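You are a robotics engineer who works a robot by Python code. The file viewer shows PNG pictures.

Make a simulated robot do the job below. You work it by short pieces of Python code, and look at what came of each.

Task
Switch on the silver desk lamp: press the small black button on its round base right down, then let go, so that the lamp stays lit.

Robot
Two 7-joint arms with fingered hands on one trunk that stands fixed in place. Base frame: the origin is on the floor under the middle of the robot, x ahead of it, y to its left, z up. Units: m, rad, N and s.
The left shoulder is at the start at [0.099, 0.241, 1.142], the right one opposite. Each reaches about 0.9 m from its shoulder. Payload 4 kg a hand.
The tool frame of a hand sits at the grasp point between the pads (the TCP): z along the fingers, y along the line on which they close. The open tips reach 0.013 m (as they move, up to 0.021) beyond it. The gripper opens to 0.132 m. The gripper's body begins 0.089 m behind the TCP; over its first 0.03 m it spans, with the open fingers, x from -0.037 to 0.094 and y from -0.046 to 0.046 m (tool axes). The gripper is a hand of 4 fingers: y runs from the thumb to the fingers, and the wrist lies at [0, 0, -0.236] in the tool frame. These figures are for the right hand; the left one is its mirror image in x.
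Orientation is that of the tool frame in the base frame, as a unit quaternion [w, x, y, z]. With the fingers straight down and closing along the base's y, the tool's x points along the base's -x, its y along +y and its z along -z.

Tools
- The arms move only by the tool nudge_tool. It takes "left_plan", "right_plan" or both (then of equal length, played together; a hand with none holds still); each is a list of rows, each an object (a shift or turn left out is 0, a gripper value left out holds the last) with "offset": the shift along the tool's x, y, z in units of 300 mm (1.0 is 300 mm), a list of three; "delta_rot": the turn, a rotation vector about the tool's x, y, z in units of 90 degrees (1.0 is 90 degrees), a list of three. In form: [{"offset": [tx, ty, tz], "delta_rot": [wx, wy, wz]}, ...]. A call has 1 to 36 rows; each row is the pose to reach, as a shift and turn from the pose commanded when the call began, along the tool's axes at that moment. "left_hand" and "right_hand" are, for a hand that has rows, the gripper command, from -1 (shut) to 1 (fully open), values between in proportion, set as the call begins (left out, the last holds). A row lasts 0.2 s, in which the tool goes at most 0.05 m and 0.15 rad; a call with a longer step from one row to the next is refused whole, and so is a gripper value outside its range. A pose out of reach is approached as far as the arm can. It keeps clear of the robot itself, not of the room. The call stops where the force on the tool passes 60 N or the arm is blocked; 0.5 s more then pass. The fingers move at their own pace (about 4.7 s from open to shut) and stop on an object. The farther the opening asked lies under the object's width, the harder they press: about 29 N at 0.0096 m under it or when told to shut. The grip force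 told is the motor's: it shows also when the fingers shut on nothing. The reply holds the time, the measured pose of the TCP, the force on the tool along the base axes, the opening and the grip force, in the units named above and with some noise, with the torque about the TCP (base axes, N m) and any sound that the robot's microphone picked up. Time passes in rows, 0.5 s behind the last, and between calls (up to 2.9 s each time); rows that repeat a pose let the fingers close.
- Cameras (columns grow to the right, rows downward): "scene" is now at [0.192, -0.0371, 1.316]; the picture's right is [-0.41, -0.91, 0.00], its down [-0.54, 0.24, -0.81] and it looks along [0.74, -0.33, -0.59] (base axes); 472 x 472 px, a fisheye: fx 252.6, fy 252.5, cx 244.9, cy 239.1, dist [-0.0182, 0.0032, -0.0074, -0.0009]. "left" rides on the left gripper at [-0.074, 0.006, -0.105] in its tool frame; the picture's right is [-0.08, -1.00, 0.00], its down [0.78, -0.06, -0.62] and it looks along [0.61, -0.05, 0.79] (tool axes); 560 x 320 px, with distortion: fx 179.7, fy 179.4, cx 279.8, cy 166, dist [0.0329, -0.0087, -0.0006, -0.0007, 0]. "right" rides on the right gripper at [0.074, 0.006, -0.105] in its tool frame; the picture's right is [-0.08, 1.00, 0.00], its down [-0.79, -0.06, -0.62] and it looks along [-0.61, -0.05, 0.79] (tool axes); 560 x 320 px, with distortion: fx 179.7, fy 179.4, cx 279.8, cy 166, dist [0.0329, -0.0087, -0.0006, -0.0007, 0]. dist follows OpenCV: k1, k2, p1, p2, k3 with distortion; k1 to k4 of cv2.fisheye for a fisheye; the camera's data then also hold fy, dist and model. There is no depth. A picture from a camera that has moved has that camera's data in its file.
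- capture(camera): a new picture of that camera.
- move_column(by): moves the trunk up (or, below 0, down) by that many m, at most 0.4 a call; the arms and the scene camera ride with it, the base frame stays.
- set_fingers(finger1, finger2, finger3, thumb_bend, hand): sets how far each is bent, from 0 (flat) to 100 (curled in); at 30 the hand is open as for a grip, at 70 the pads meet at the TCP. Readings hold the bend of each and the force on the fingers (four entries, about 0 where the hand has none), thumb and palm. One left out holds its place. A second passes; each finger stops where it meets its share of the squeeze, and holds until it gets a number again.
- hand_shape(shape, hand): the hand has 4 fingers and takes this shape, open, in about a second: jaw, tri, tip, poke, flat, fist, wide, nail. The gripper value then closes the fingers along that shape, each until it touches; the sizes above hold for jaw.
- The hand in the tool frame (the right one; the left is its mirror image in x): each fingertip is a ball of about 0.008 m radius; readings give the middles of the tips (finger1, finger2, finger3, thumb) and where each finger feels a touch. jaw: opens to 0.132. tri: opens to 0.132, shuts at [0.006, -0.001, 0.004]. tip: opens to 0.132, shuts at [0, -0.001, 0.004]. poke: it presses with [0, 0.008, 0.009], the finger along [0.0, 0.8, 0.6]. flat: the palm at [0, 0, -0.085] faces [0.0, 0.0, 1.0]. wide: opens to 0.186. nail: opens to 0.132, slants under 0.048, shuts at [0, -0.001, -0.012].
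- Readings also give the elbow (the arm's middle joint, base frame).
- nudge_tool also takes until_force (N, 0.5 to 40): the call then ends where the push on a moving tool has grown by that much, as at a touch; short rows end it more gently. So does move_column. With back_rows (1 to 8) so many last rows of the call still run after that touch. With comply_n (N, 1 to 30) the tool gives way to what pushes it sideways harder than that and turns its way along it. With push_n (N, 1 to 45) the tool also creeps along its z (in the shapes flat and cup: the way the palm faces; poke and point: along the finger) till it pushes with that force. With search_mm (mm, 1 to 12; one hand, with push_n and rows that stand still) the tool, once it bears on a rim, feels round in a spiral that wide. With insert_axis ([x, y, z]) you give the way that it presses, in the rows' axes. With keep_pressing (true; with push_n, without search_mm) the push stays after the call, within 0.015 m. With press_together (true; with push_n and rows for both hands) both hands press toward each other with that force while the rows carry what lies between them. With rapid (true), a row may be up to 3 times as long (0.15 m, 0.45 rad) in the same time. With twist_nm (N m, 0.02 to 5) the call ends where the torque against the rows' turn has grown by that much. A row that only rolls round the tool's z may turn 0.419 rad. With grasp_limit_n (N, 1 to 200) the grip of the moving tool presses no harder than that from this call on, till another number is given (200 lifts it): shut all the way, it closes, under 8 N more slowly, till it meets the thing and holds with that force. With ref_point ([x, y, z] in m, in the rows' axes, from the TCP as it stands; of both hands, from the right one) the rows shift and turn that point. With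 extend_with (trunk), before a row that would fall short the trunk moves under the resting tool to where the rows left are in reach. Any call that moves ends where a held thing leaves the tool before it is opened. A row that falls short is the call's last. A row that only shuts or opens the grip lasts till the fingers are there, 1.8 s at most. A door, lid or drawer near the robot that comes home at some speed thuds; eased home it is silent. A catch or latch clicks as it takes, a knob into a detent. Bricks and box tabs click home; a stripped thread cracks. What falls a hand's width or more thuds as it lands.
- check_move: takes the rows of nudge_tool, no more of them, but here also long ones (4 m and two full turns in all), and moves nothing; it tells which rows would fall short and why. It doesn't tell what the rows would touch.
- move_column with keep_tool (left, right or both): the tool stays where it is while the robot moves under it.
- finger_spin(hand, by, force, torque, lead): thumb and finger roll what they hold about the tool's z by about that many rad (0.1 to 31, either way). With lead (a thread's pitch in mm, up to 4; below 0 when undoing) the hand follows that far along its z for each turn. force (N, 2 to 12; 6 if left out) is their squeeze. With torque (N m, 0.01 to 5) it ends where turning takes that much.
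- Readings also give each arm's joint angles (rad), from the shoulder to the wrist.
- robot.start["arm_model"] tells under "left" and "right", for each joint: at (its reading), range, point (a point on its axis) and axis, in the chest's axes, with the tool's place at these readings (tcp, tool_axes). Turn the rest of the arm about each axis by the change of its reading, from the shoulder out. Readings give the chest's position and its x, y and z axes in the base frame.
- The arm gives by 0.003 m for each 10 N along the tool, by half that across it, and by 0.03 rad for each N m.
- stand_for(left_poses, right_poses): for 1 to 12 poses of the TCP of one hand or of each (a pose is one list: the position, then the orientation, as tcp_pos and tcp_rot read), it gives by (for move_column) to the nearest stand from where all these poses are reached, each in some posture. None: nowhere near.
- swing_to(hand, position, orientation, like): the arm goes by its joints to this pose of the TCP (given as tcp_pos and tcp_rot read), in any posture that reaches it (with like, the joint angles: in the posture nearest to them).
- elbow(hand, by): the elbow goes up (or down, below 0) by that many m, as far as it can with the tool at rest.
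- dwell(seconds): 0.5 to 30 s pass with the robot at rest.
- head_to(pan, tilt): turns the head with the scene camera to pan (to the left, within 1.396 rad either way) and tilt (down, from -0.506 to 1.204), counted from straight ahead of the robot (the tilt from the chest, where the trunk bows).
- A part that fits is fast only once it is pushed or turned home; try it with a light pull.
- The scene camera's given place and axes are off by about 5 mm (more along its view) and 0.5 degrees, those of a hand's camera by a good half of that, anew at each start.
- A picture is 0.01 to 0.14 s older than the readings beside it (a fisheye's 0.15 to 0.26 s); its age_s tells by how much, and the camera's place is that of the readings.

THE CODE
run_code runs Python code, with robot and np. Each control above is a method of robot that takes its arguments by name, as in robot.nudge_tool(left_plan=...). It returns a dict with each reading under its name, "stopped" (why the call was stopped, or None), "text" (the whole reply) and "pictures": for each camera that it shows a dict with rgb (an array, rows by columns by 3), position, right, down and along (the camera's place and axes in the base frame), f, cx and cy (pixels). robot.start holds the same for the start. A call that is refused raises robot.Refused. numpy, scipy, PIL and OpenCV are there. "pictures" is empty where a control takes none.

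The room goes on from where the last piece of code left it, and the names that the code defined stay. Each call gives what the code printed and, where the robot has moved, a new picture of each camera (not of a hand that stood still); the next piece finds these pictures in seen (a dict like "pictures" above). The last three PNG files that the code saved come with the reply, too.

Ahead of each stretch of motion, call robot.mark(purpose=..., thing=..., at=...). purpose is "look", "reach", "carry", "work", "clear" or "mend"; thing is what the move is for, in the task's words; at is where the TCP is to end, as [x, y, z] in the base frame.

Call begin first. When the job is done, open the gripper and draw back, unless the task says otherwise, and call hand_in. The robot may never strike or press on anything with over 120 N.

Request:
begin()

```text
The code runs in /workdir/runs/start0.
t: 0.0
left_tcp_pos: [0.6024, 0.2178, 1.0589]
left_tcp_rot: [0.0, 0.0, 1.0, 0.0]
left_contact_force: [0.5, -0.1, 0.0]
left_ft_torque: [-0.01, -0.01, 0.05]
left_opening: 0.1318
left_grip_force: 0.0
left_shape: jaw
left_bend: [30.0, 30.0, 30.0, 30.0]
left_finger forces: [0.0, 0.0, 0.0, 0.0, 0.1, 0.1]
left_fingertips: [[-0.0231, 0.0736, 0.0051], [-0.0005, 0.0741, 0.0048], [0.0231, 0.0737, 0.0054], [-0.0003, -0.0756, 0.0039]]
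left_joint angles: [2.768, -0.099, -0.047, 1.489, 0.122, -1.093, 1.527]
left_elbow: [0.307, 0.2112, 1.4137]
right_tcp_pos: [0.5437, -0.3195, 1.0667]
right_tcp_rot: [0.0, 0.0, 1.0, 0.0]
right_contact_force: [-0.4, -0.5, 0.1]
right_ft_torque: [-0.02, -0.02, 0.01]
right_opening: 0.132
right_grip_force: 0.0
right_shape: jaw
right_bend: [30.0, 30.0, 30.0, 30.0]
right_finger forces: [0.0, 0.0, 0.1, 0.0, 0.1, 0.0]
right_fingertips: [[0.0234, 0.0741, 0.0051], [0.0001, 0.0736, 0.0051], [-0.0233, 0.0741, 0.0052], [0.0004, -0.0755, 0.0042]]
right_joint angles: [2.911, 0.464, 0.223, 1.712, 2.573, 1.14, 1.861]
right_elbow: [0.2538, -0.3893, 1.4127]
trunk travel left (down, up): [-0.157, 0.194]
chest position: [0.0799, -0.0006, 1.1459]
chest axes: [[0.9819, 0.0004, -0.1894], [-0.0004, 1.0, 0.0], [0.1894, 0.0001, 0.9819]]
head pan, tilt: [-0.424, 0.628]
at 0 s; pictures: scene, right, left
```

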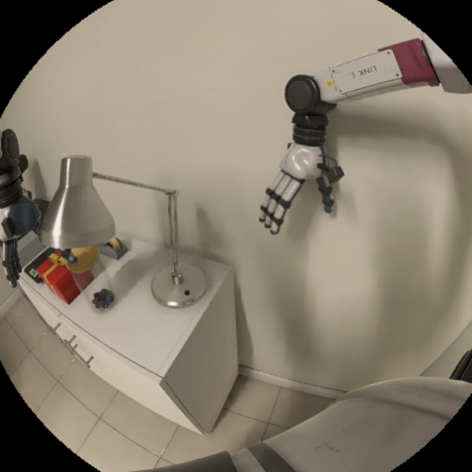

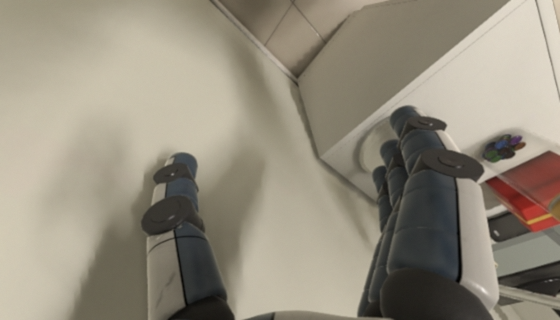

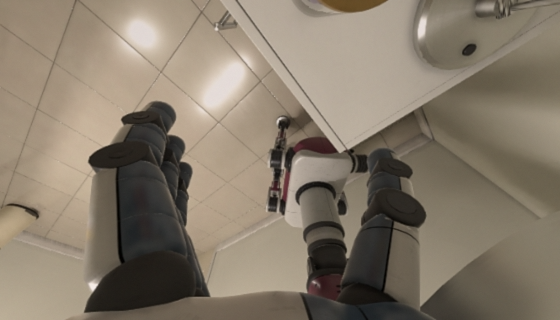

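```python
from PIL import Image
import cv2
P=robot.start['pictures']
for k,v in P.items():
    print(k,{a:b for a,b in v.items() if a!='rgb'})
def big(pic,name,box=None,s=3):
    im=Image.fromarray(pic['rgb'])
    if box: im=im.crop(box)
    im.resize((im.width*s,im.height*s),Image.BICUBIC).save(name)
big(P['scene'],'a.png',(0,130,260,440),4)
big(P['left'],'b.png',(280,0,560,160),4)
big(P['right'],'c.png',(280,0,560,320),3)
print(robot.start['arm_model'])
```

```text
scene {'position': array([ 0.192 , -0.0371,  1.316 ]), 'right': array([-0.4106, -0.9118,  0.    ]), 'down': array([-0.5356,  0.2412, -0.8093]), 'along': array([ 0.7379, -0.3323, -0.5874]), 'f': 252.6, 'cx': 244.9, 'cy': 239.1, 'fy': 252.5, 'dist': array([-0.0182,  0.0032, -0.0074, -0.0009]), 'model': 'fisheye', 'age_s': 0.23}
right {'position': array([ 0.4688, -0.3133,  1.173 ]), 'right': array([ 7.650e-02,  9.971e-01, -3.000e-04]), 'down': array([ 0.7858, -0.0601,  0.6156]), 'along': array([ 0.6136, -0.0474, -0.7881]), 'f': 179.7, 'cx': 279.8, 'cy': 166.0, 'fy': 179.4, 'dist': array([ 0.0329, -0.0087, -0.0006, -0.0007,  0.    ]), 'model': 'radial', 'age_s': 0.127}
left {'position': array([0.6765, 0.2238, 1.164 ]), 'right': array([ 0.0798, -0.9968,  0.001 ]), 'down': array([-0.7846, -0.0622,  0.6169]), 'along': array([-0.6148, -0.05  , -0.7871]), 'f': 179.7, 'cx': 279.8, 'cy': 166.0, 'fy': 179.4, 'dist': array([ 0.0329, -0.0087, -0.0006, -0.0007,  0.    ]), 'model': 'radial', 'age_s': 0.093}
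{'left': {'at': [2.76757, -0.09913, -0.04712, 1.48842, 0.1227, -1.09327, 1.52769], 'range': [[-1.15192, 2.96706], [-0.40143, 2.56563], [-2.56563, 2.56563], [0.03491, 2.51327], [-2.86234, 2.86234], [-2.00713, 2.00713], [-3.00197, 3.00197]], 'point': [[0.02, 0.1702, 0.0], [0.02, 0.2412, 0.0], [0.0574, 0.231, 0.0954], [0.1731, 0.2087, 0.3069], [0.279, 0.2095, 0.3072], [0.4854, 0.2178, 0.2462], [0.4958, 0.2178, 0.1922]], 'axis': [[0.0, -1.0, 0.0], [-0.9309, 0.0, 0.3654], [-0.3636, 0.0989, -0.9263], [-0.0078, 0.994, 0.1092], [-0.9583, -0.0386, 0.2831], [0.0427, -0.9991, 0.0082], [-0.1895, 0.0, 0.9819]], 'slides': [False, False, False, False, False, False, False], 'tcp': [0.5302, 0.2178, 0.0142], 'tool_axes': [[-0.9819, -0.0003, -0.1895], [-0.0003, 1.0, 0.0], [0.1895, 0.0, -0.9819]]}, 'right': {'at': [2.91191, 0.46443, 0.2241, 1.71252, 2.57262, 1.139, 1.8607], 'range': [[-1.15192, 2.96706], [-0.40143, 2.56563], [-2.56563, 2.56563], [0.03491, 2.51327], [-2.86234, 2.86234], [-2.00713, 2.00713], [-3.00197, 3.00197]], 'point': [[0.02, -0.1702, 0.0], [0.02, -0.2412, 0.0], [0.041, -0.2873, 0.0896], [0.1194, -0.3889, 0.295], [0.2244, -0.3751, 0.2957], [0.4255, -0.3191, 0.2425], [0.4359, -0.3191, 0.1885]], 'axis': [[0.0, -1.0, 0.0], [0.9737, 0.0, -0.2276], [0.2035, -0.4479, 0.8706], [-0.117, 0.8717, 0.4758], [0.9335, 0.26, -0.2468], [-0.2811, 0.9582, -0.054], [0.1887, 0.0, -0.982]], 'slides': [False, False, False, False, False, False, False], 'tcp': [0.4701, -0.3191, 0.0104], 'tool_axes': [[-0.982, -0.0004, -0.1887], [-0.0004, 1.0, -0.0001], [0.1887, 0.0, -0.982]]}}
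at 0 s; pictures: a.png, b.png, c.png
```

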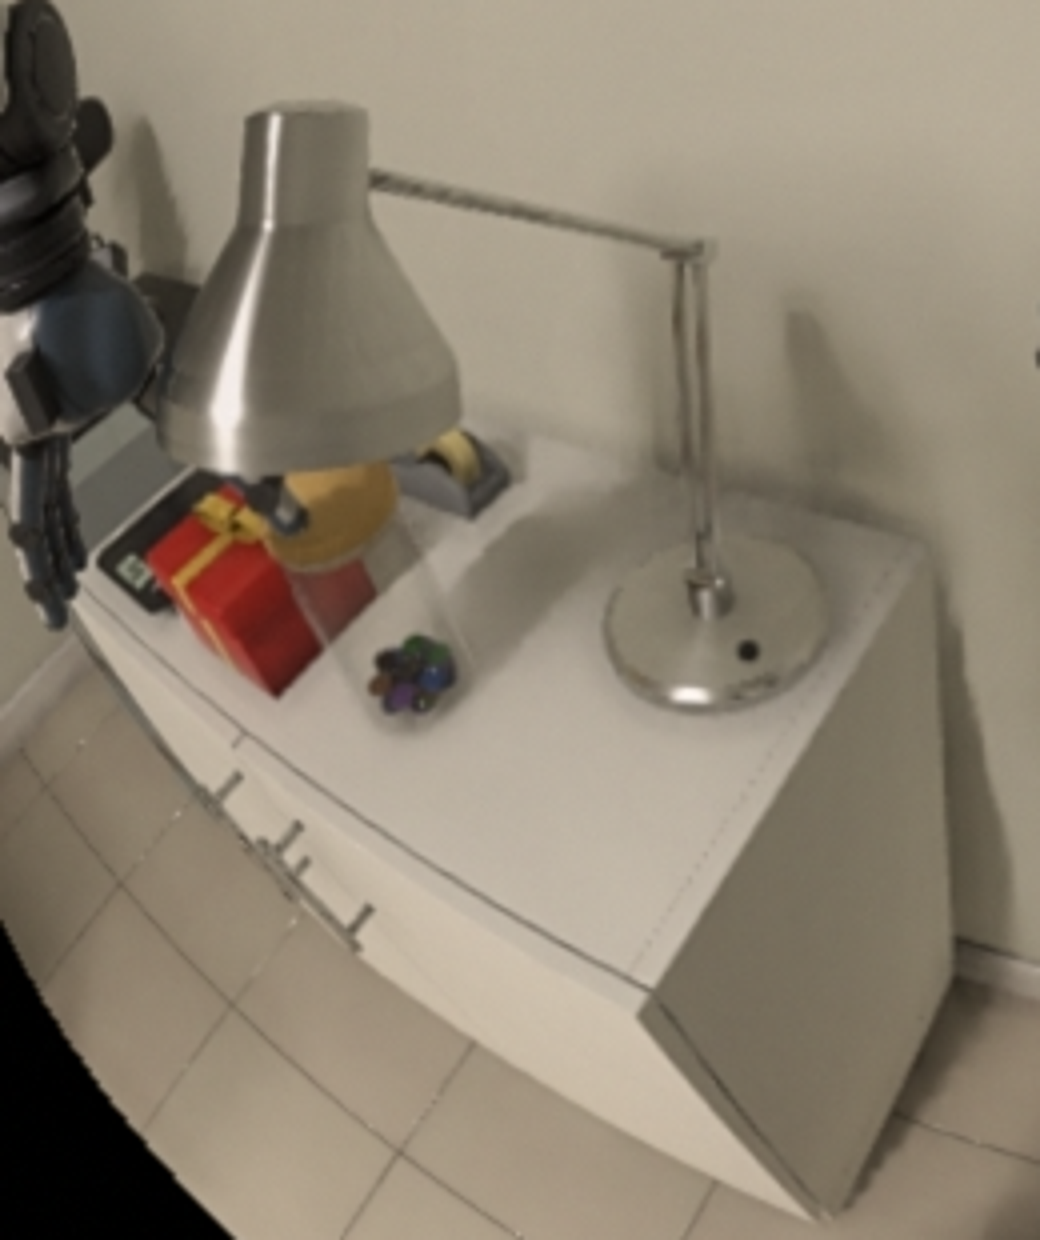

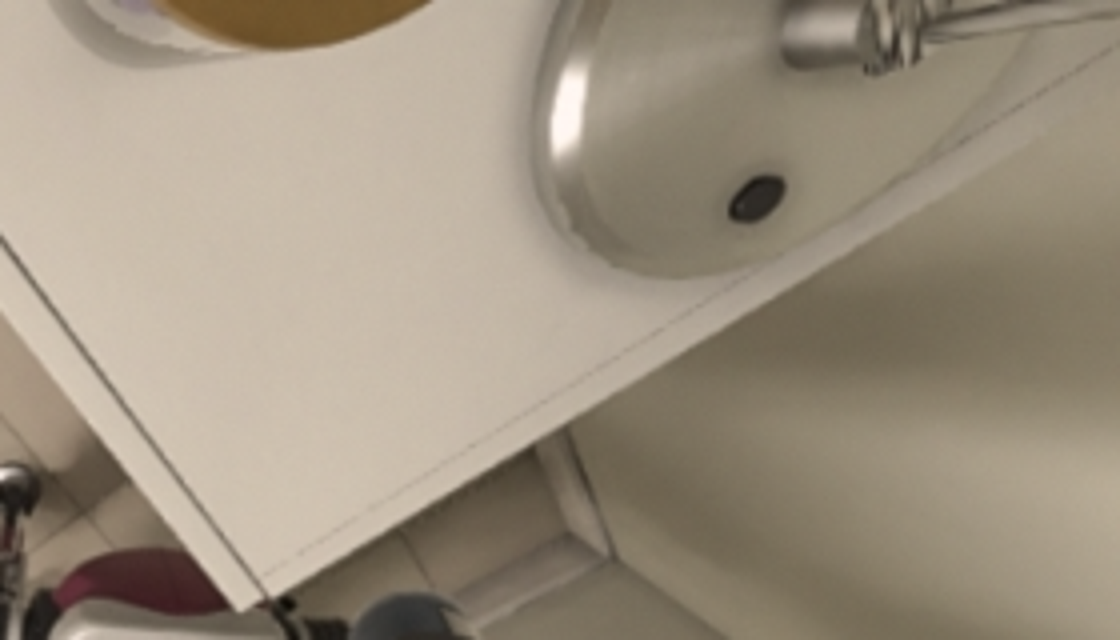

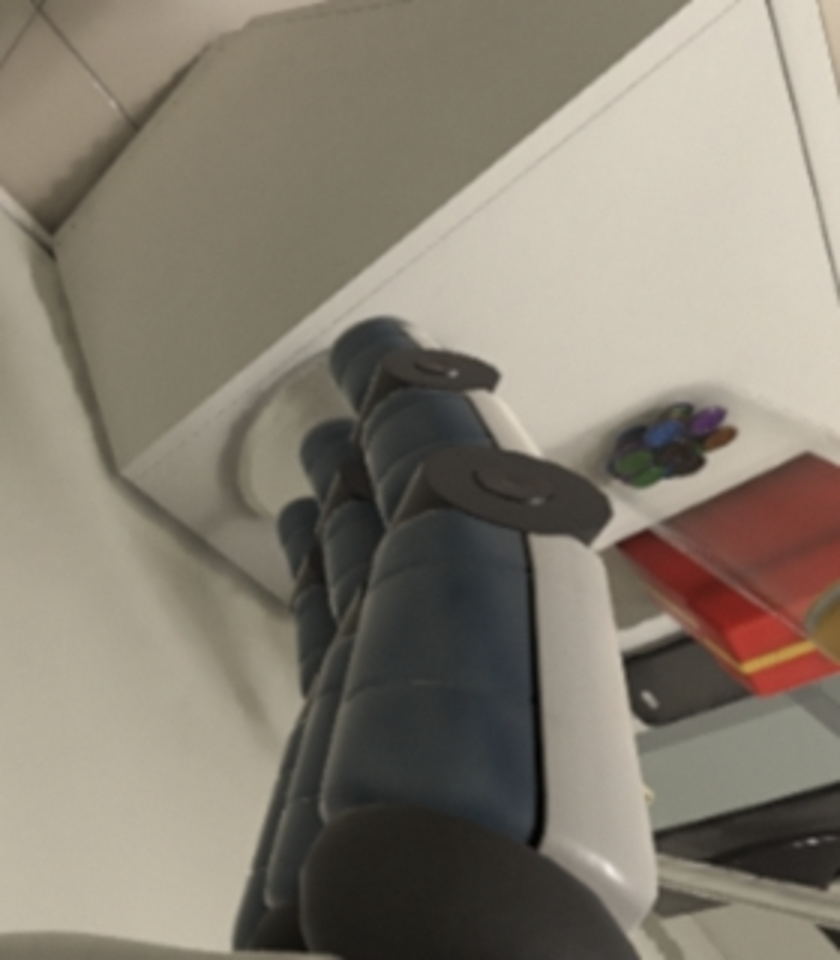

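```python
def ray(p,u,v):
    K=np.array([[p['f'],0,p['cx']],[0,p['fy'],p['cy']],[0,0,1.]])
    pt=np.array([[[u,v]]],float)
    if p['model']=='fisheye':
        x,y=(u-p['cx'])/p['f'],(v-p['cy'])/p['fy']
        td=np.hypot(x,y);t=td;k=p['dist']
        for i in range(50): t=td/(1+k[0]*t**2+k[1]*t**4+k[2]*t**6+k[3]*t**8)
        d=np.array([np.sin(t)*x/td,np.sin(t)*y/td,np.cos(t)])
    else:
        q=cv2.undistortPointsIter(pt,K,np.array(p['dist']),None,None,(3,100,1e-9))[0,0]
        d=np.array([q[0],q[1],1])
    d=d[0]*np.array(p['right'])+d[1]*np.array(p['down'])+d[2]*np.array(p['along'])
    return np.array(p['position']),d/np.linalg.norm(d)
def proj(p,X):
    X=np.atleast_2d(X)-p['position']
    c=np.stack([X@p['right'],X@p['down'],X@p['along']],1)
    K=np.array([[p['f'],0,p['cx']],[0,p['fy'],p['cy']],[0,0,1.]])
    if p['model']=='fisheye':
        return cv2.fisheye.projectPoints(c[:,None],np.zeros(3),np.zeros(3),K,np.array(p['dist']))[0][:,0]
    return cv2.projectPoints(c,np.zeros(3),np.zeros(3),K,np.array(p['dist']))[0][:,0]
def tri(*rays):
    A=np.zeros((3,3));b=np.zeros(3)
    for o,d in rays:
        M=np.eye(3)-np.outer(d,d);A+=M;b+=M@o
    X=np.linalg.solve(A,b)
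    return X.round(4),[round(float(np.linalg.norm(np.cross(X-o,d))),4) for o,d in rays]
def onz(r,z):
    o,d=r;return (o+d*(z-o[2])/d[2]).round(4)
S,L,R=P['scene'],P['left'],P['right']
s=lambda x,y:ray(S,(x+.5)/4-.5,130+(y+.5)/4-.5)
l=lambda x,y:ray(L,280+(x+.5)/4-.5,(y+.5)/4-.5)
r=lambda x,y:ray(R,280+(x+.5)/3-.5,(y+.5)/3-.5)
print('button',tri(s(748,650),l(757,198)))
print('corner front',tri(s(655,992),l(265,598)))
print('corner back',tri(s(925,540),r(122,472)))
print('post',tri(s(708,590),l(865,25)))
print('marbles',tri(s(413,675),r(672,445)))
```

```text
button (array([ 0.6647, -0.0789,  0.8164]), [0.0018, 0.0018])
corner front (array([0.4511, 0.0429, 0.7919]), [0.0006, 0.0006])
corner back (array([ 0.7331, -0.233 ,  0.8049]), [0.0014, 0.0014])
post (array([ 0.7148, -0.0651,  0.8331]), [0.0019, 0.0019])
marbles (array([0.7244, 0.1645, 0.822 ]), [0.0044, 0.0044])
at 0 s; pictures: none, as the robot has not moved
```

```python
print('floor/wall', [onz(ray(S,u,v),0) for u,v in [(240,375),(290,388),(335,398)]], onz(r(52,235),0.0), onz(ray(R,222,0),0))
print('skirt top', [onz(ray(S,u,v),0.07) for u,v in [(240,365),(290,379),(340,392)]])
for z in (1.0,1.05,1.1,1.15,1.2,1.25): print(z,'elbow',onz(s(695,250),z),'neck',onz(s(372,180),z),'shadetop',onz(s(308,110),z),'rim',onz(s(160,430),z),onz(s(462,400),z))
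# plane of lower rods in the left camera
o,d1=l(925,28);_,d2=l(1115,0)
n=np.cross(d1,d2);so,sd=s(695,250)
print('elbow by plane',so+sd*((o-so)@n)/(sd@n))
print('base rim',[onz(s(*p),0.805) for p in [(605,625),(830,610),(700,708),(720,535)]])
print('base rim L',[onz(l(*p),0.80) for p in [(560,0),(535,130),(580,245),(680,278),(850,210),(1000,75)]])
big(L,'a.png',None,2);big(R,'b.png',None,2);big(S,'c.png',None,2)
```

```text
floor/wall [array([ 0.7128, -0.2425,  0.    ]), array([ 0.5225, -0.4479,  0.    ]), array([ 0.342 , -0.6281,  0.    ])] [ 0.7261 -0.2306  0.    ] [ 0.3642 -0.5801  0.    ]
skirt top [array([ 0.7402, -0.2557,  0.07  ]), array([ 0.5506, -0.4517,  0.07  ]), array([ 0.3478, -0.6389,  0.07  ])]
1.0 elbow [ 0.8989 -0.1178  1.    ] neck [1.2932 0.1901 1.    ] shadetop [1.7848 0.3693 1.    ] rim [0.8397 0.3175 1.    ] [0.7587 0.063  1.    ]
1.05 elbow [ 0.7871 -0.105   1.05  ] neck [1.119  0.1541 1.05  ] shadetop [1.5327 0.305  1.05  ] rim [0.7372 0.2614 1.05  ] [0.6691 0.0472 1.05  ]
1.1 elbow [ 0.6752 -0.0923  1.1   ] neck [0.9447 0.1182 1.1   ] shadetop [1.2807 0.2407 1.1   ] rim [0.6347 0.2053 1.1   ] [0.5794 0.0313 1.1   ]
1.15 elbow [ 0.5634 -0.0795  1.15  ] neck [0.7705 0.0823 1.15  ] shadetop [1.0287 0.1764 1.15  ] rim [0.5323 0.1492 1.15  ] [0.4897 0.0155 1.15  ]
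1.2 elbow [ 0.4515 -0.0667  1.2   ] neck [0.5962 0.0463 1.2   ] shadetop [0.7767 0.1121 1.2   ] rim [0.4298 0.0931 1.2   ] [ 4.0e-01 -3.0e-04  1.2e+00]
1.25 elbow [ 0.3397 -0.054   1.25  ] neck [0.422  0.0104 1.25  ] shadetop [0.5247 0.0478 1.25  ] rim [0.3273 0.037  1.25  ] [ 0.3104 -0.0162  1.25  ]
elbow by plane [ 0.74255936 -0.0999564   1.06989852]
base rim [array([0.7357, 0.0156, 0.805 ]), array([ 0.6887, -0.1435,  0.805 ]), array([ 0.635 , -0.0348,  0.805 ]), array([ 0.8   , -0.0879,  0.805 ])]
base rim L [array([0.7178, 0.0207, 0.8   ]), array([0.6806, 0.0091, 0.8   ]), array([ 0.6436, -0.0319,  0.8   ]), array([ 0.6344, -0.0832,  0.8   ]), array([ 0.6639, -0.1374,  0.8   ]), array([ 0.7109, -0.1607,  0.8   ])]
at 0 s; pictures: a.png, b.png, c.png
```

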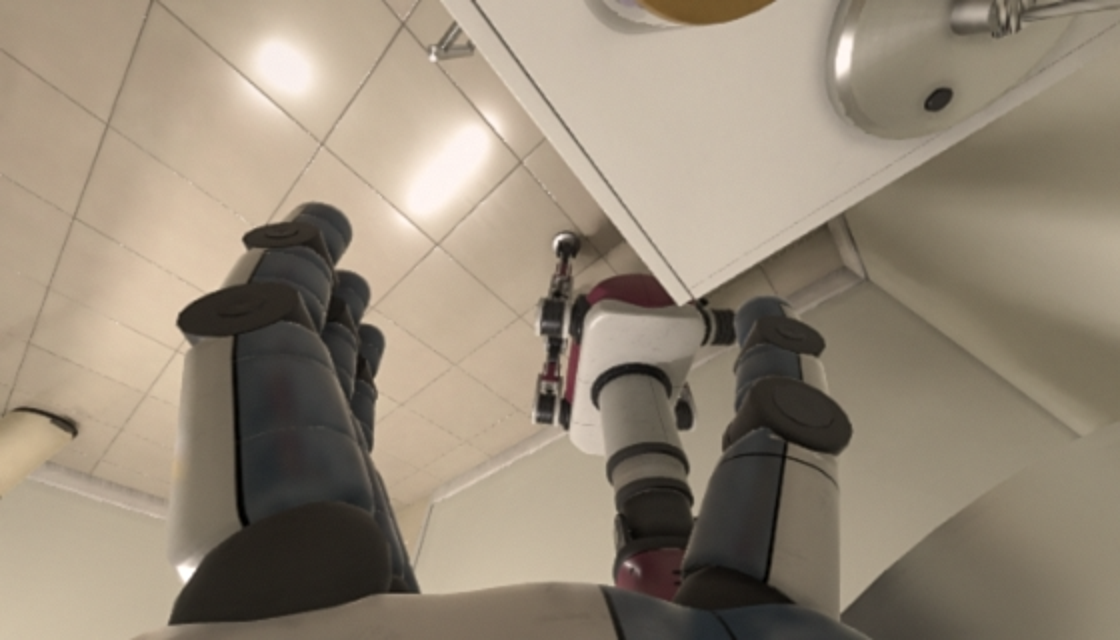

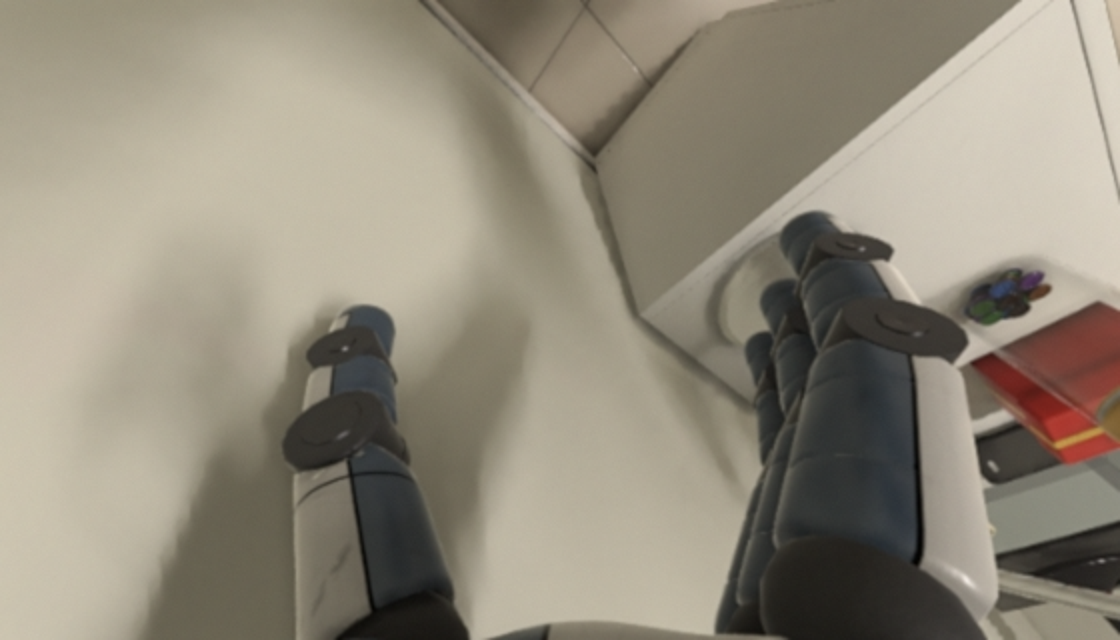

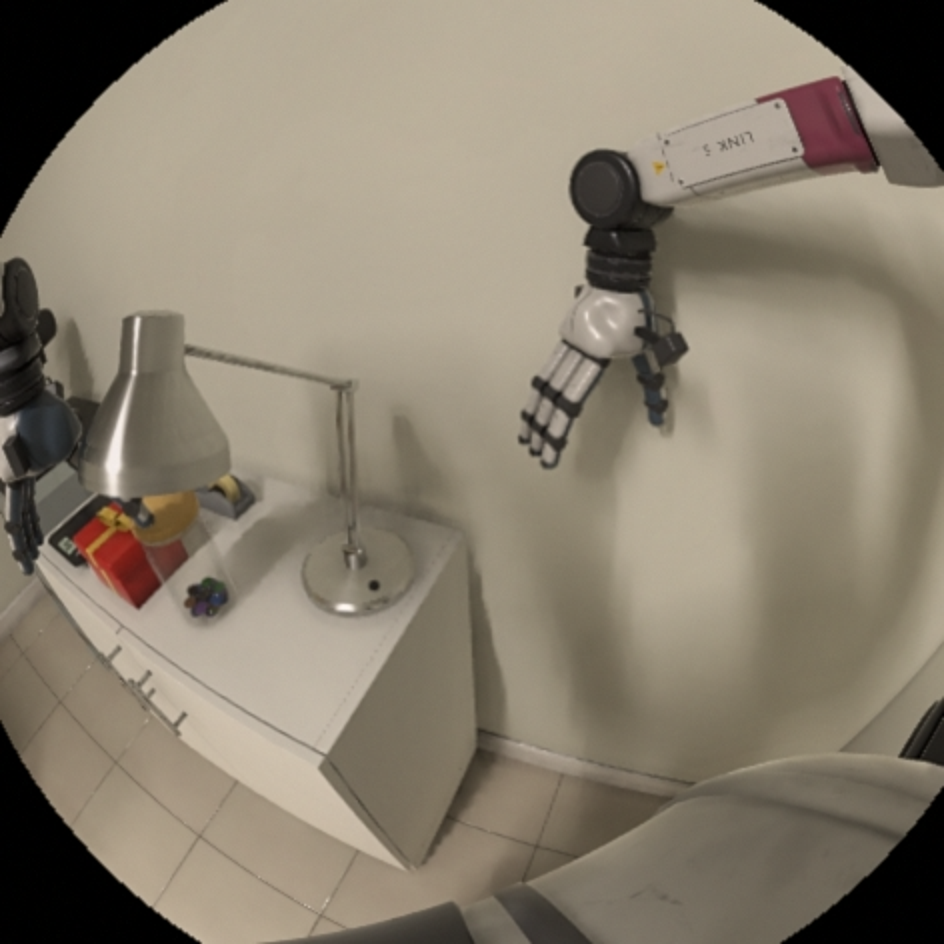

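```python
robot.mark(purpose="reach",thing="small black button on the lamp's base",at=[0.655,-0.085,0.86])
a=robot.hand_shape(shape="poke",hand="right")
print(a['text'])
c=robot.capture(camera="scene")['pictures']['scene']
big(c,'a.png',(240,100,380,250),6)
```

```text
t: 1.6
left_tcp_pos: [0.6026, 0.2176, 1.0589]
left_tcp_rot: [0.0, 0.0, 1.0, 0.0]
left_contact_force: [0.4, 0.0, -0.2]
left_ft_torque: [0.0, 0.0, -0.03]
left_opening: 0.1318
left_grip_force: 0.1
left_shape: jaw
left_bend: [30.0, 30.0, 30.0, 30.0]
left_finger forces: [0.0, 0.0, 0.1, 0.1, 0.0, 0.0]
left_fingertips: [[-0.0231, 0.0736, 0.0051], [-0.0005, 0.0741, 0.0048], [0.0231, 0.0737, 0.0054], [-0.0003, -0.0756, 0.0039]]
left_joint angles: [2.768, -0.099, -0.047, 1.489, 0.122, -1.094, 1.527]
left_elbow: [0.307, 0.2112, 1.4137]
right_tcp_pos: [0.5436, -0.3197, 1.0667]
right_tcp_rot: [0.0, 0.0, 1.0, 0.0]
right_contact_force: [0.1, 0.7, 0.1]
right_ft_torque: [0.01, 0.05, 0.0]
right_opening: 0.0002
right_grip_force: 0.1
right_shape: poke
right_bend: [81.0, 77.0, 81.0, 90.0]
right_finger forces: [0.0, 0.0, 0.0, 0.0, 0.0, 0.0]
right_fingertips: [[0.0234, 0.0092, -0.0312], [-0.0004, 0.0134, -0.0275], [-0.0229, 0.0089, -0.0324], [-0.0001, 0.0028, 0.0014]]
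right_joint angles: [2.911, 0.464, 0.223, 1.712, 2.573, 1.14, 1.861]
right_elbow: [0.2527, -0.3887, 1.4113]
trunk travel left (down, up): [-0.157, 0.194]
chest position: [0.08, -0.0006, 1.1459]
chest axes: [[0.9819, 0.0, -0.1894], [0.0, 1.0, 0.0], [0.1894, 0.0, 0.9819]]
head pan, tilt: [-0.424, 0.628]
at 2 s; pictures: scene, right, a.png
```

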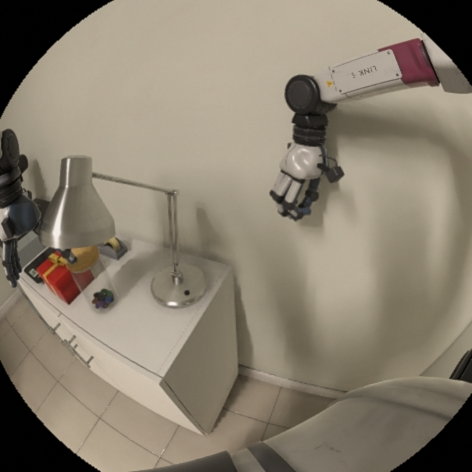

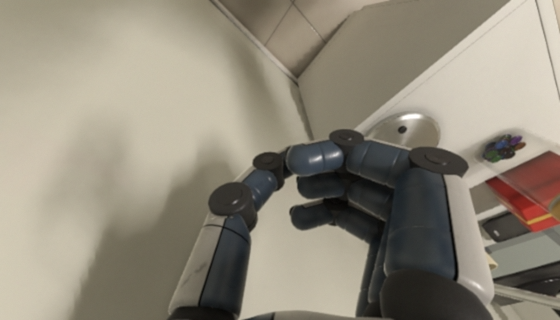

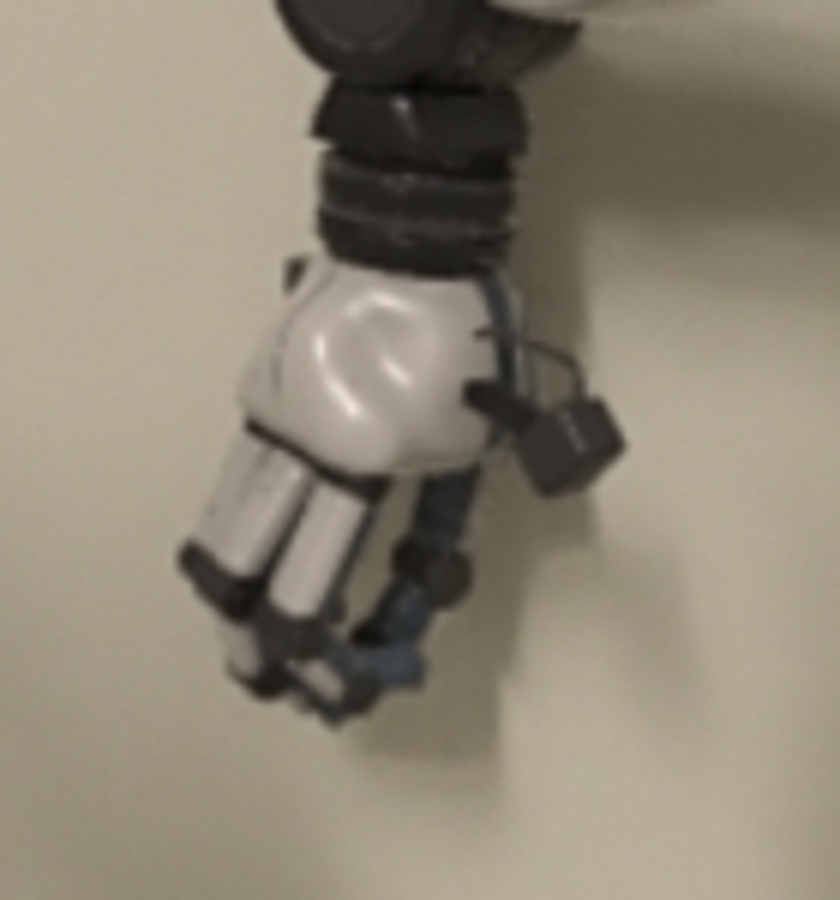

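```python
from scipy.spatial.transform import Rotation as Rot, Slerp
def pose(rd,h='right'):
    q=rd[h+'_tcp_rot'];return np.array(rd[h+'_tcp_pos']),Rot.from_quat([q[1],q[2],q[3],q[0]])
def blob(p,uv,w=10):
    u,v=int(round(uv[0])),int(round(uv[1]))
    g=p['rgb'][v-w:v+w+1,u-w:u+w+1].astype(float).mean(2)
    bg=np.median(g);lo=g.min()
    m=np.clip((bg*0.8+lo*0.2-g)/((bg-lo)*0.6),0,1)
    n,lab=cv2.connectedComponents((m>0).astype(np.uint8))
    m=m*(lab==lab.flat[g.argmin()])
    yy,xx=np.mgrid[-w:w+1,-w:w+1]
    return u+(m*xx).sum()/m.sum(),v+(m*yy).sum()/m.sum(),m.sum()
R1=seen['right'];S1=seen['scene'];L1=robot.capture(camera='left')['pictures']['left']
bs=blob(S1,(187,292),5);bl=blob(L1,(469,49),11);br=blob(R1,(402,129),7)
print(bs,bl,br)
rays=[ray(S1,*bs[:2]),ray(L1,*bl[:2]),ray(R1,*br[:2])]
print(tri(*rays),tri(*rays[1:]),tri(*rays[:2]))
p0,q0=pose(a)
def intool(p,u,v,x):
    o,d=ray(p,u,v);o=q0.inv().apply(o-p0);d=q0.inv().apply(d)
    return (o+d*(x-o[0])/d[0]).round(4)
print('dip',intool(R1,345,136,.033),'pip',intool(R1,437,158,.034),'thumb ip',intool(R1,268,160,.01),intool(R1,230,198,.011))
print('tips',proj(R1,p0+q0.apply(a['right_fingertips'])))
big(R1,'a.png',(180,90,480,260),4)
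```

```text
(np.float64(186.55783456624076), np.float64(292.2636180228648), np.float64(19.82666666666667)) (np.float64(468.41845008785236), np.float64(49.35565474566468), np.float64(112.29289215686276)) (np.float64(401.40981109972176), np.float64(129.3689266364036), np.float64(44.11498708010336))
(array([ 0.6626, -0.075 ,  0.8217]), [0.0045, 0.003, 0.0037]) (array([ 0.6641, -0.0726,  0.8244]), [0.0017, 0.0017]) (array([ 0.6645, -0.0789,  0.8162]), [0.0017, 0.0017])
dip [ 0.033   0.0327 -0.0332] pip [ 0.034   0.0577 -0.0546] thumb ip [ 0.01   -0.0061 -0.0162] [ 0.011  -0.0229 -0.0471]
tips [[293.58814593 154.2322908 ]
 [301.38365296 183.00095078]
 [295.33328631 213.46773806]
 [283.06292122 156.19663384]]
at 2 s; pictures: a.png
```

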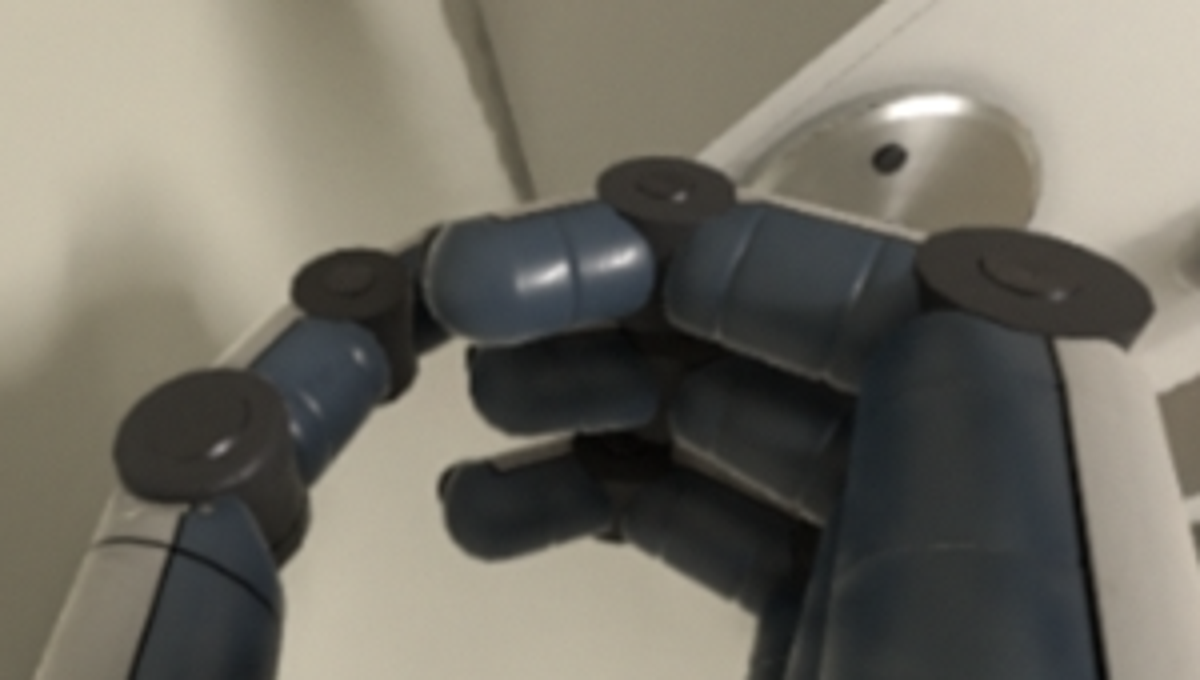

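```python
B=np.array([0.664,-0.076,0.820])
Rg=Rot.from_euler('z',10,degrees=True)*Rot.from_euler('y',-17,degrees=True)*q0
print(Rg.as_matrix().round(3))
tip=np.array([0,0.003,0.0014])
def tcp_for(pt,h): return np.array(pt)+[0,0,h+0.008]-Rg.apply(tip)
def rows(p0,q0,pts,rots):
    return [{'offset':(q0.inv().apply(np.array(p)-p0)/0.3).tolist(),'delta_rot':((q0.inv()*q).as_rotvec()/(np.pi/2)).tolist()} for p,q in zip(pts,rots)]
p1=tcp_for(B,0.04)
N=14
ts=np.arange(1,N+1)/N;ts=ts*ts*(3-2*ts)
ctrl=np.array([0.615,-0.12,0.96])
pts=[(1-t)**2*p0+2*t*(1-t)*ctrl+t*t*p1 for t in ts]
sl=Slerp([0,1],Rot.concatenate([q0,Rg]))
plan=rows(p0,q0,pts,[sl(t) for t in ts])
print(p1,np.linalg.norm(np.diff([p0]+pts,axis=0),axis=1).round(3))
print(robot.check_move(right_plan=plan+rows(p0,q0,[tcp_for(B,-0.01)],[Rg]))['text'])
```

```text
[[-0.942 -0.174  0.288]
 [-0.166  0.985  0.051]
 [-0.292  0.    -0.956]]
[ 0.66411784 -0.0790255   0.86933883] [0.007 0.019 0.028 0.034 0.038 0.038 0.037 0.034 0.03  0.025 0.02  0.015
 0.009 0.003]
every row is in reach
right fingertips at the last pose, as now bent (base frame): [[0.631, -0.075, 0.844], [0.653, -0.067, 0.846], [0.674, -0.067, 0.857], [0.663, -0.075, 0.818]]
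at 2 s; pictures: scene
```

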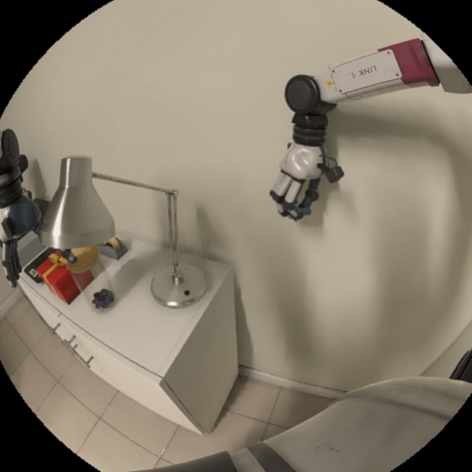

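```python
robot.mark(purpose="reach",thing="small black button on the lamp's base",at=p1.round(4).tolist())
a2=robot.nudge_tool(right_plan=plan)
print(a2['text'])
S2=robot.capture(camera='scene')['pictures']['scene']
L2=robot.capture(camera='left')['pictures']['left']
R2=robot.capture(camera='right')['pictures']['right']
big(S2,'a.png',(110,190,270,340),6);big(L2,'b.png',(360,0,560,160),5);big(R2,'c.png',None,2)
```

```text
t: 5.0
left_tcp_pos: [0.6025, 0.2176, 1.059]
left_tcp_rot: [0.0, 0.0, 1.0, 0.0]
left_contact_force: [-0.9, 1.0, -0.2]
left_ft_torque: [0.03, -0.02, -0.03]
left_opening: 0.1318
left_grip_force: 0.2
left_shape: jaw
left_bend: [30.0, 30.0, 30.0, 30.0]
left_finger forces: [0.0, 0.0, 0.0, 0.0, 0.0, 0.1]
left_fingertips: [[-0.0231, 0.0736, 0.0051], [-0.0005, 0.0741, 0.0048], [0.0231, 0.0737, 0.0054], [-0.0003, -0.0756, 0.0039]]
left_joint angles: [2.772, -0.099, -0.047, 1.489, 0.122, -1.094, 1.527]
left_elbow: [0.3062, 0.2101, 1.4122]
right_tcp_pos: [0.6633, -0.0769, 0.8687]
right_tcp_rot: [0.144, -0.086, 0.986, 0.012]
right_contact_force: [0.1, 0.1, 0.0]
right_ft_torque: [0.02, -0.04, 0.02]
right_opening: 0.0002
right_grip_force: 0.0
right_shape: poke
right_bend: [81.0, 80.0, 81.0, 35.0]
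right_finger forces: [0.1, 0.0, 0.0, 0.0, 0.1, 0.0]
right_fingertips: [[0.023, 0.0106, -0.0327], [-0.0004, 0.012, -0.0329], [-0.0232, 0.011, -0.0337], [0.0, 0.0001, 0.003]]
right_joint angles: [2.313, 0.056, 0.525, 1.517, 2.164, 0.579, 2.389]
right_elbow: [0.4067, -0.2442, 1.2967]
right joints allow a turn about the tool's z of: [1.047, -5.585]
trunk travel left (down, up): [-0.157, 0.194]
chest position: [0.0801, -0.0003, 1.1447]
chest axes: [[0.9816, 0.0, -0.191], [0.0, 1.0, -0.0001], [0.191, 0.0001, 0.9816]]
head pan, tilt: [-0.424, 0.628]
at 5 s; pictures: scene, right, a.png, b.png, c.png
```

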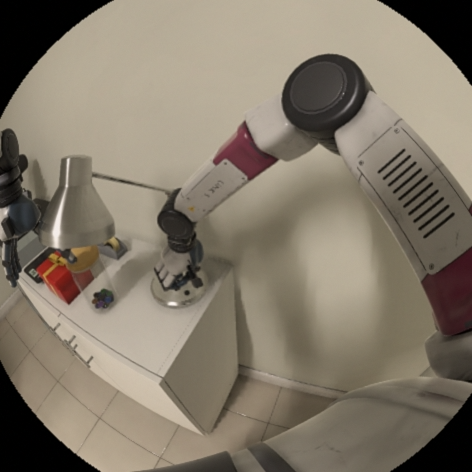

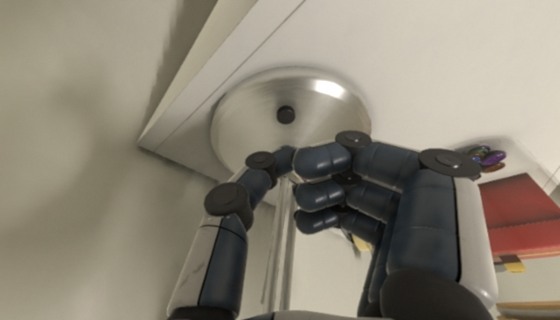

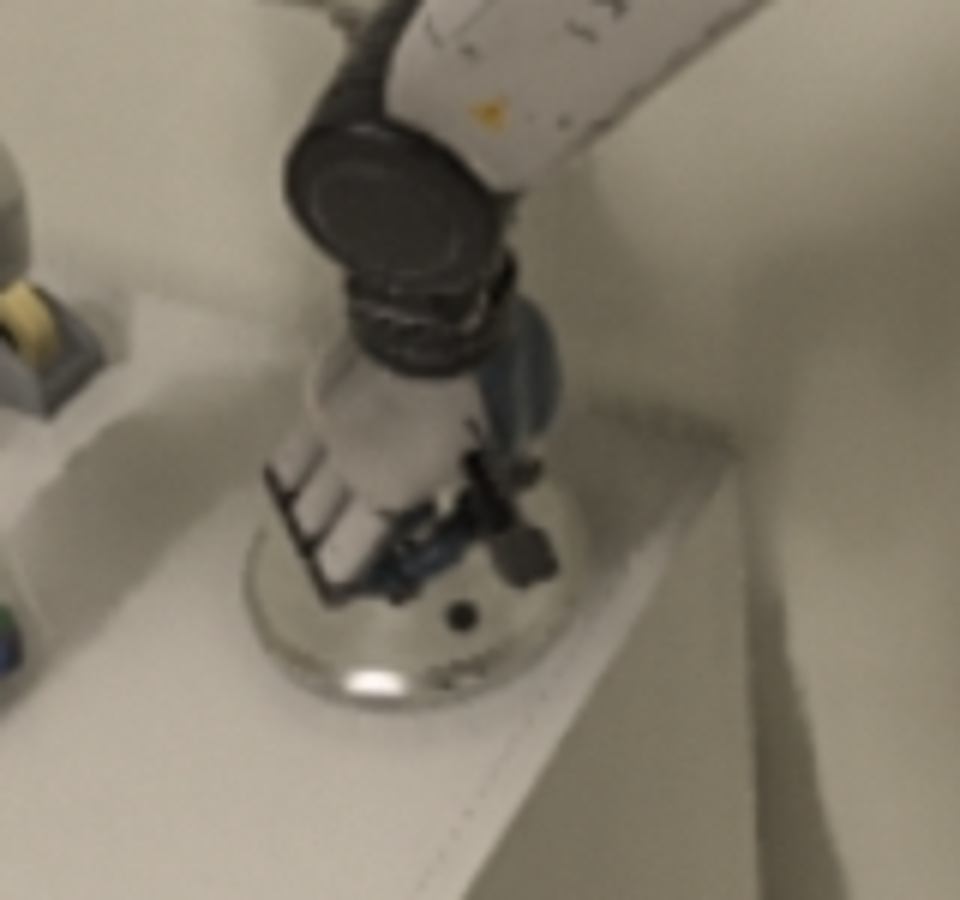

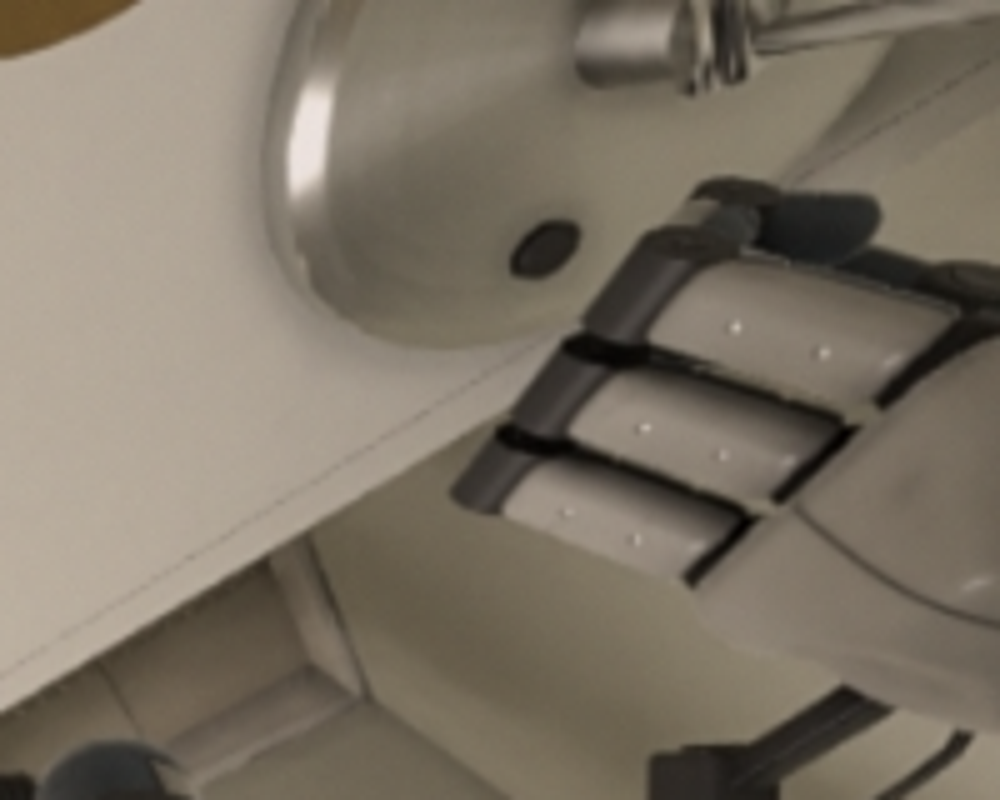

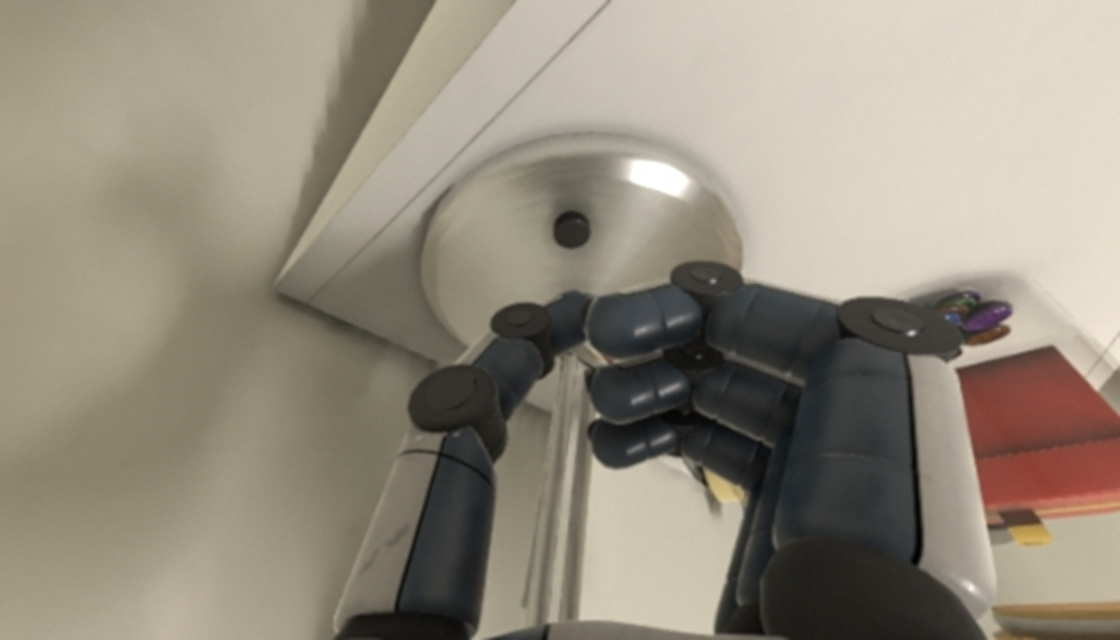

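```python
big(R2,'a.png',(250,90,330,190),10)
b2=blob(R2,(286,114),14);print(b2)
rr={'S':ray(S2,*blob(S2,(187,292),4)[:2]),'L':ray(L2,*blob(L2,(468,49),8)[:2]),'R1':rays[2],'R2':ray(R2,*b2[:2])}
rr['S']=rays[0];rr['L']=rays[1]
for k in ['S','L','R1']: print(k,tri(rr[k],rr['R2']))
print(tri(*rr.values()))
print([onz(rr['R2'],z) for z in (0.81,0.815,0.82,0.825)])
print({k:v for k,v in R2.items() if k!='rgb'})
cap=robot.capture(camera='right');print(cap['text'])
p2,q2=pose(a2)
T=p2+q2.apply(a2['right_fingertips']);print(T,proj(R2,T))
print(q2.inv().apply(R2['position']-p2))
```

```text
(np.float64(285.0879158819837), np.float64(114.05047080979284), np.float64(241.3636363636364))
S (array([ 0.6466, -0.0749,  0.8367]), [0.0027, 0.0027])
L (array([ 0.6638, -0.0728,  0.8224]), [0.0027, 0.0027])
R1 (array([ 0.6629, -0.0709,  0.8214]), [0.001, 0.001])
(array([ 0.6624, -0.0739,  0.8218]), [0.0051, 0.0035, 0.0028, 0.0027])
[array([ 0.6708, -0.0698,  0.81  ]), array([ 0.6668, -0.0704,  0.815 ]), array([ 0.6629, -0.0711,  0.82  ]), array([ 0.6589, -0.0718,  0.825 ])]
{'position': array([ 0.5614, -0.0888,  0.9485]), 'right': array([-0.0998,  0.9948,  0.0218]), 'down': array([0.5766, 0.0399, 0.816 ]), 'along': array([ 0.8109,  0.094 , -0.5776]), 'f': 179.7, 'cx': 279.8, 'cy': 166.0, 'fy': 179.4, 'dist': array([ 0.0329, -0.0087, -0.0006, -0.0007,  0.    ]), 'model': 'radial', 'age_s': 0.127}
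taken
[[ 0.63054611 -0.07186208  0.89344776]
 [ 0.65233164 -0.06660711  0.90032786]
 [ 0.67379698 -0.06384465  0.90761403]
 [ 0.66412802 -0.07665628  0.86582511]] [[297.37796673 157.21824609]
 [300.53332344 190.26023605]
 [299.34961157 215.80613707]
 [279.83492317 155.48693666]]
[ 0.0753309   0.00581658 -0.10575766]
at 5 s; pictures: a.png
```

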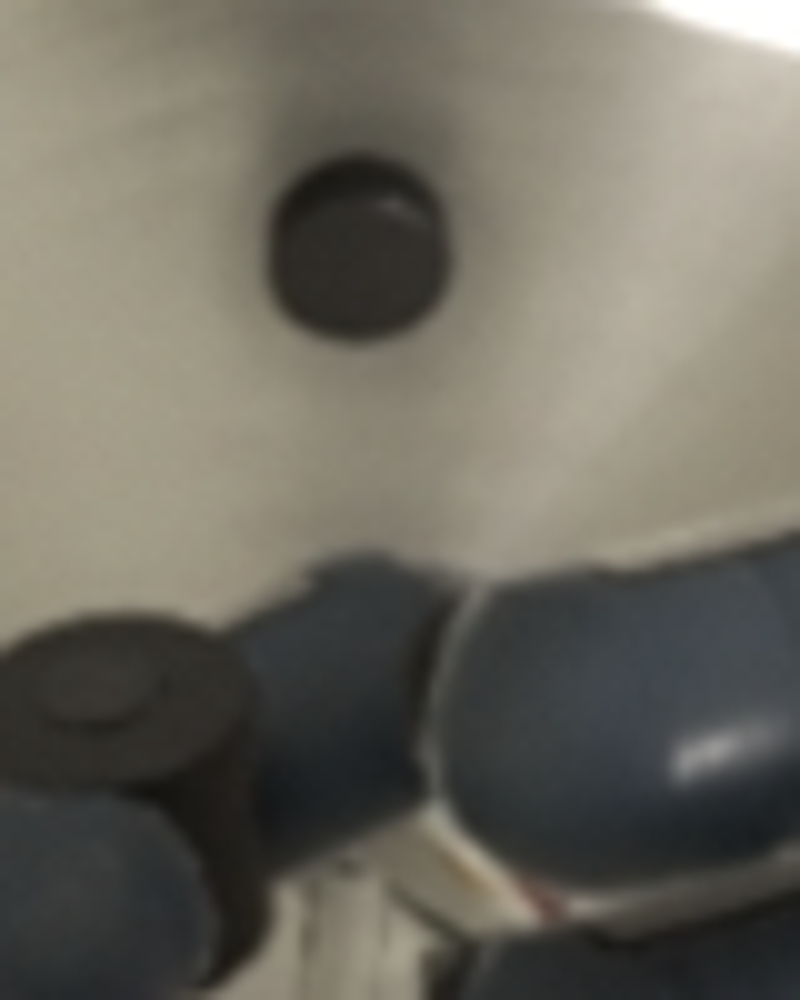

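```python
def shifted(p,q,d):
    p=dict(p);p['position']=np.array(p['position'])+q.apply(d);return p
def overlay(pic,pp,qq,tips,d,box,sc):
    im=np.array(Image.fromarray(pic['rgb']).crop(box).resize(((box[2]-box[0])*sc,(box[3]-box[1])*sc),Image.BICUBIC))
    im=(255*(im/255.)**0.7).astype(np.uint8)
    for dd,col in (([0,0,0],(255,0,0)),(d,(0,255,0))):
        pc=shifted(pic,qq,dd)
        for t in pp+qq.apply(tips):
            v=t-pc['position'];v/=np.linalg.norm(v);e1=np.cross(v,[0,0,1]);e1/=np.linalg.norm(e1);e2=np.cross(v,e1)
            an=np.linspace(0,2*np.pi,40)[:,None]
            uv=proj(pc,t+0.008*(np.cos(an)*e1+np.sin(an)*e2))
            cv2.polylines(im,[((uv-box[:2]+.5)*sc).astype(np.int32)],True,col,1)
    return im
d=[0.002,-0.004,0.0015]
ps,qs=pose(robot.start)
Image.fromarray(overlay(R,ps,qs,robot.start['right_fingertips'],d,(140,90,460,210),4)).save('a.png')
Image.fromarray(overlay(R2,p2,q2,a2['right_fingertips'],d,(230,100,370,250),7)).save('b.png')
```

```text
at 5 s; pictures: a.png, b.png
```

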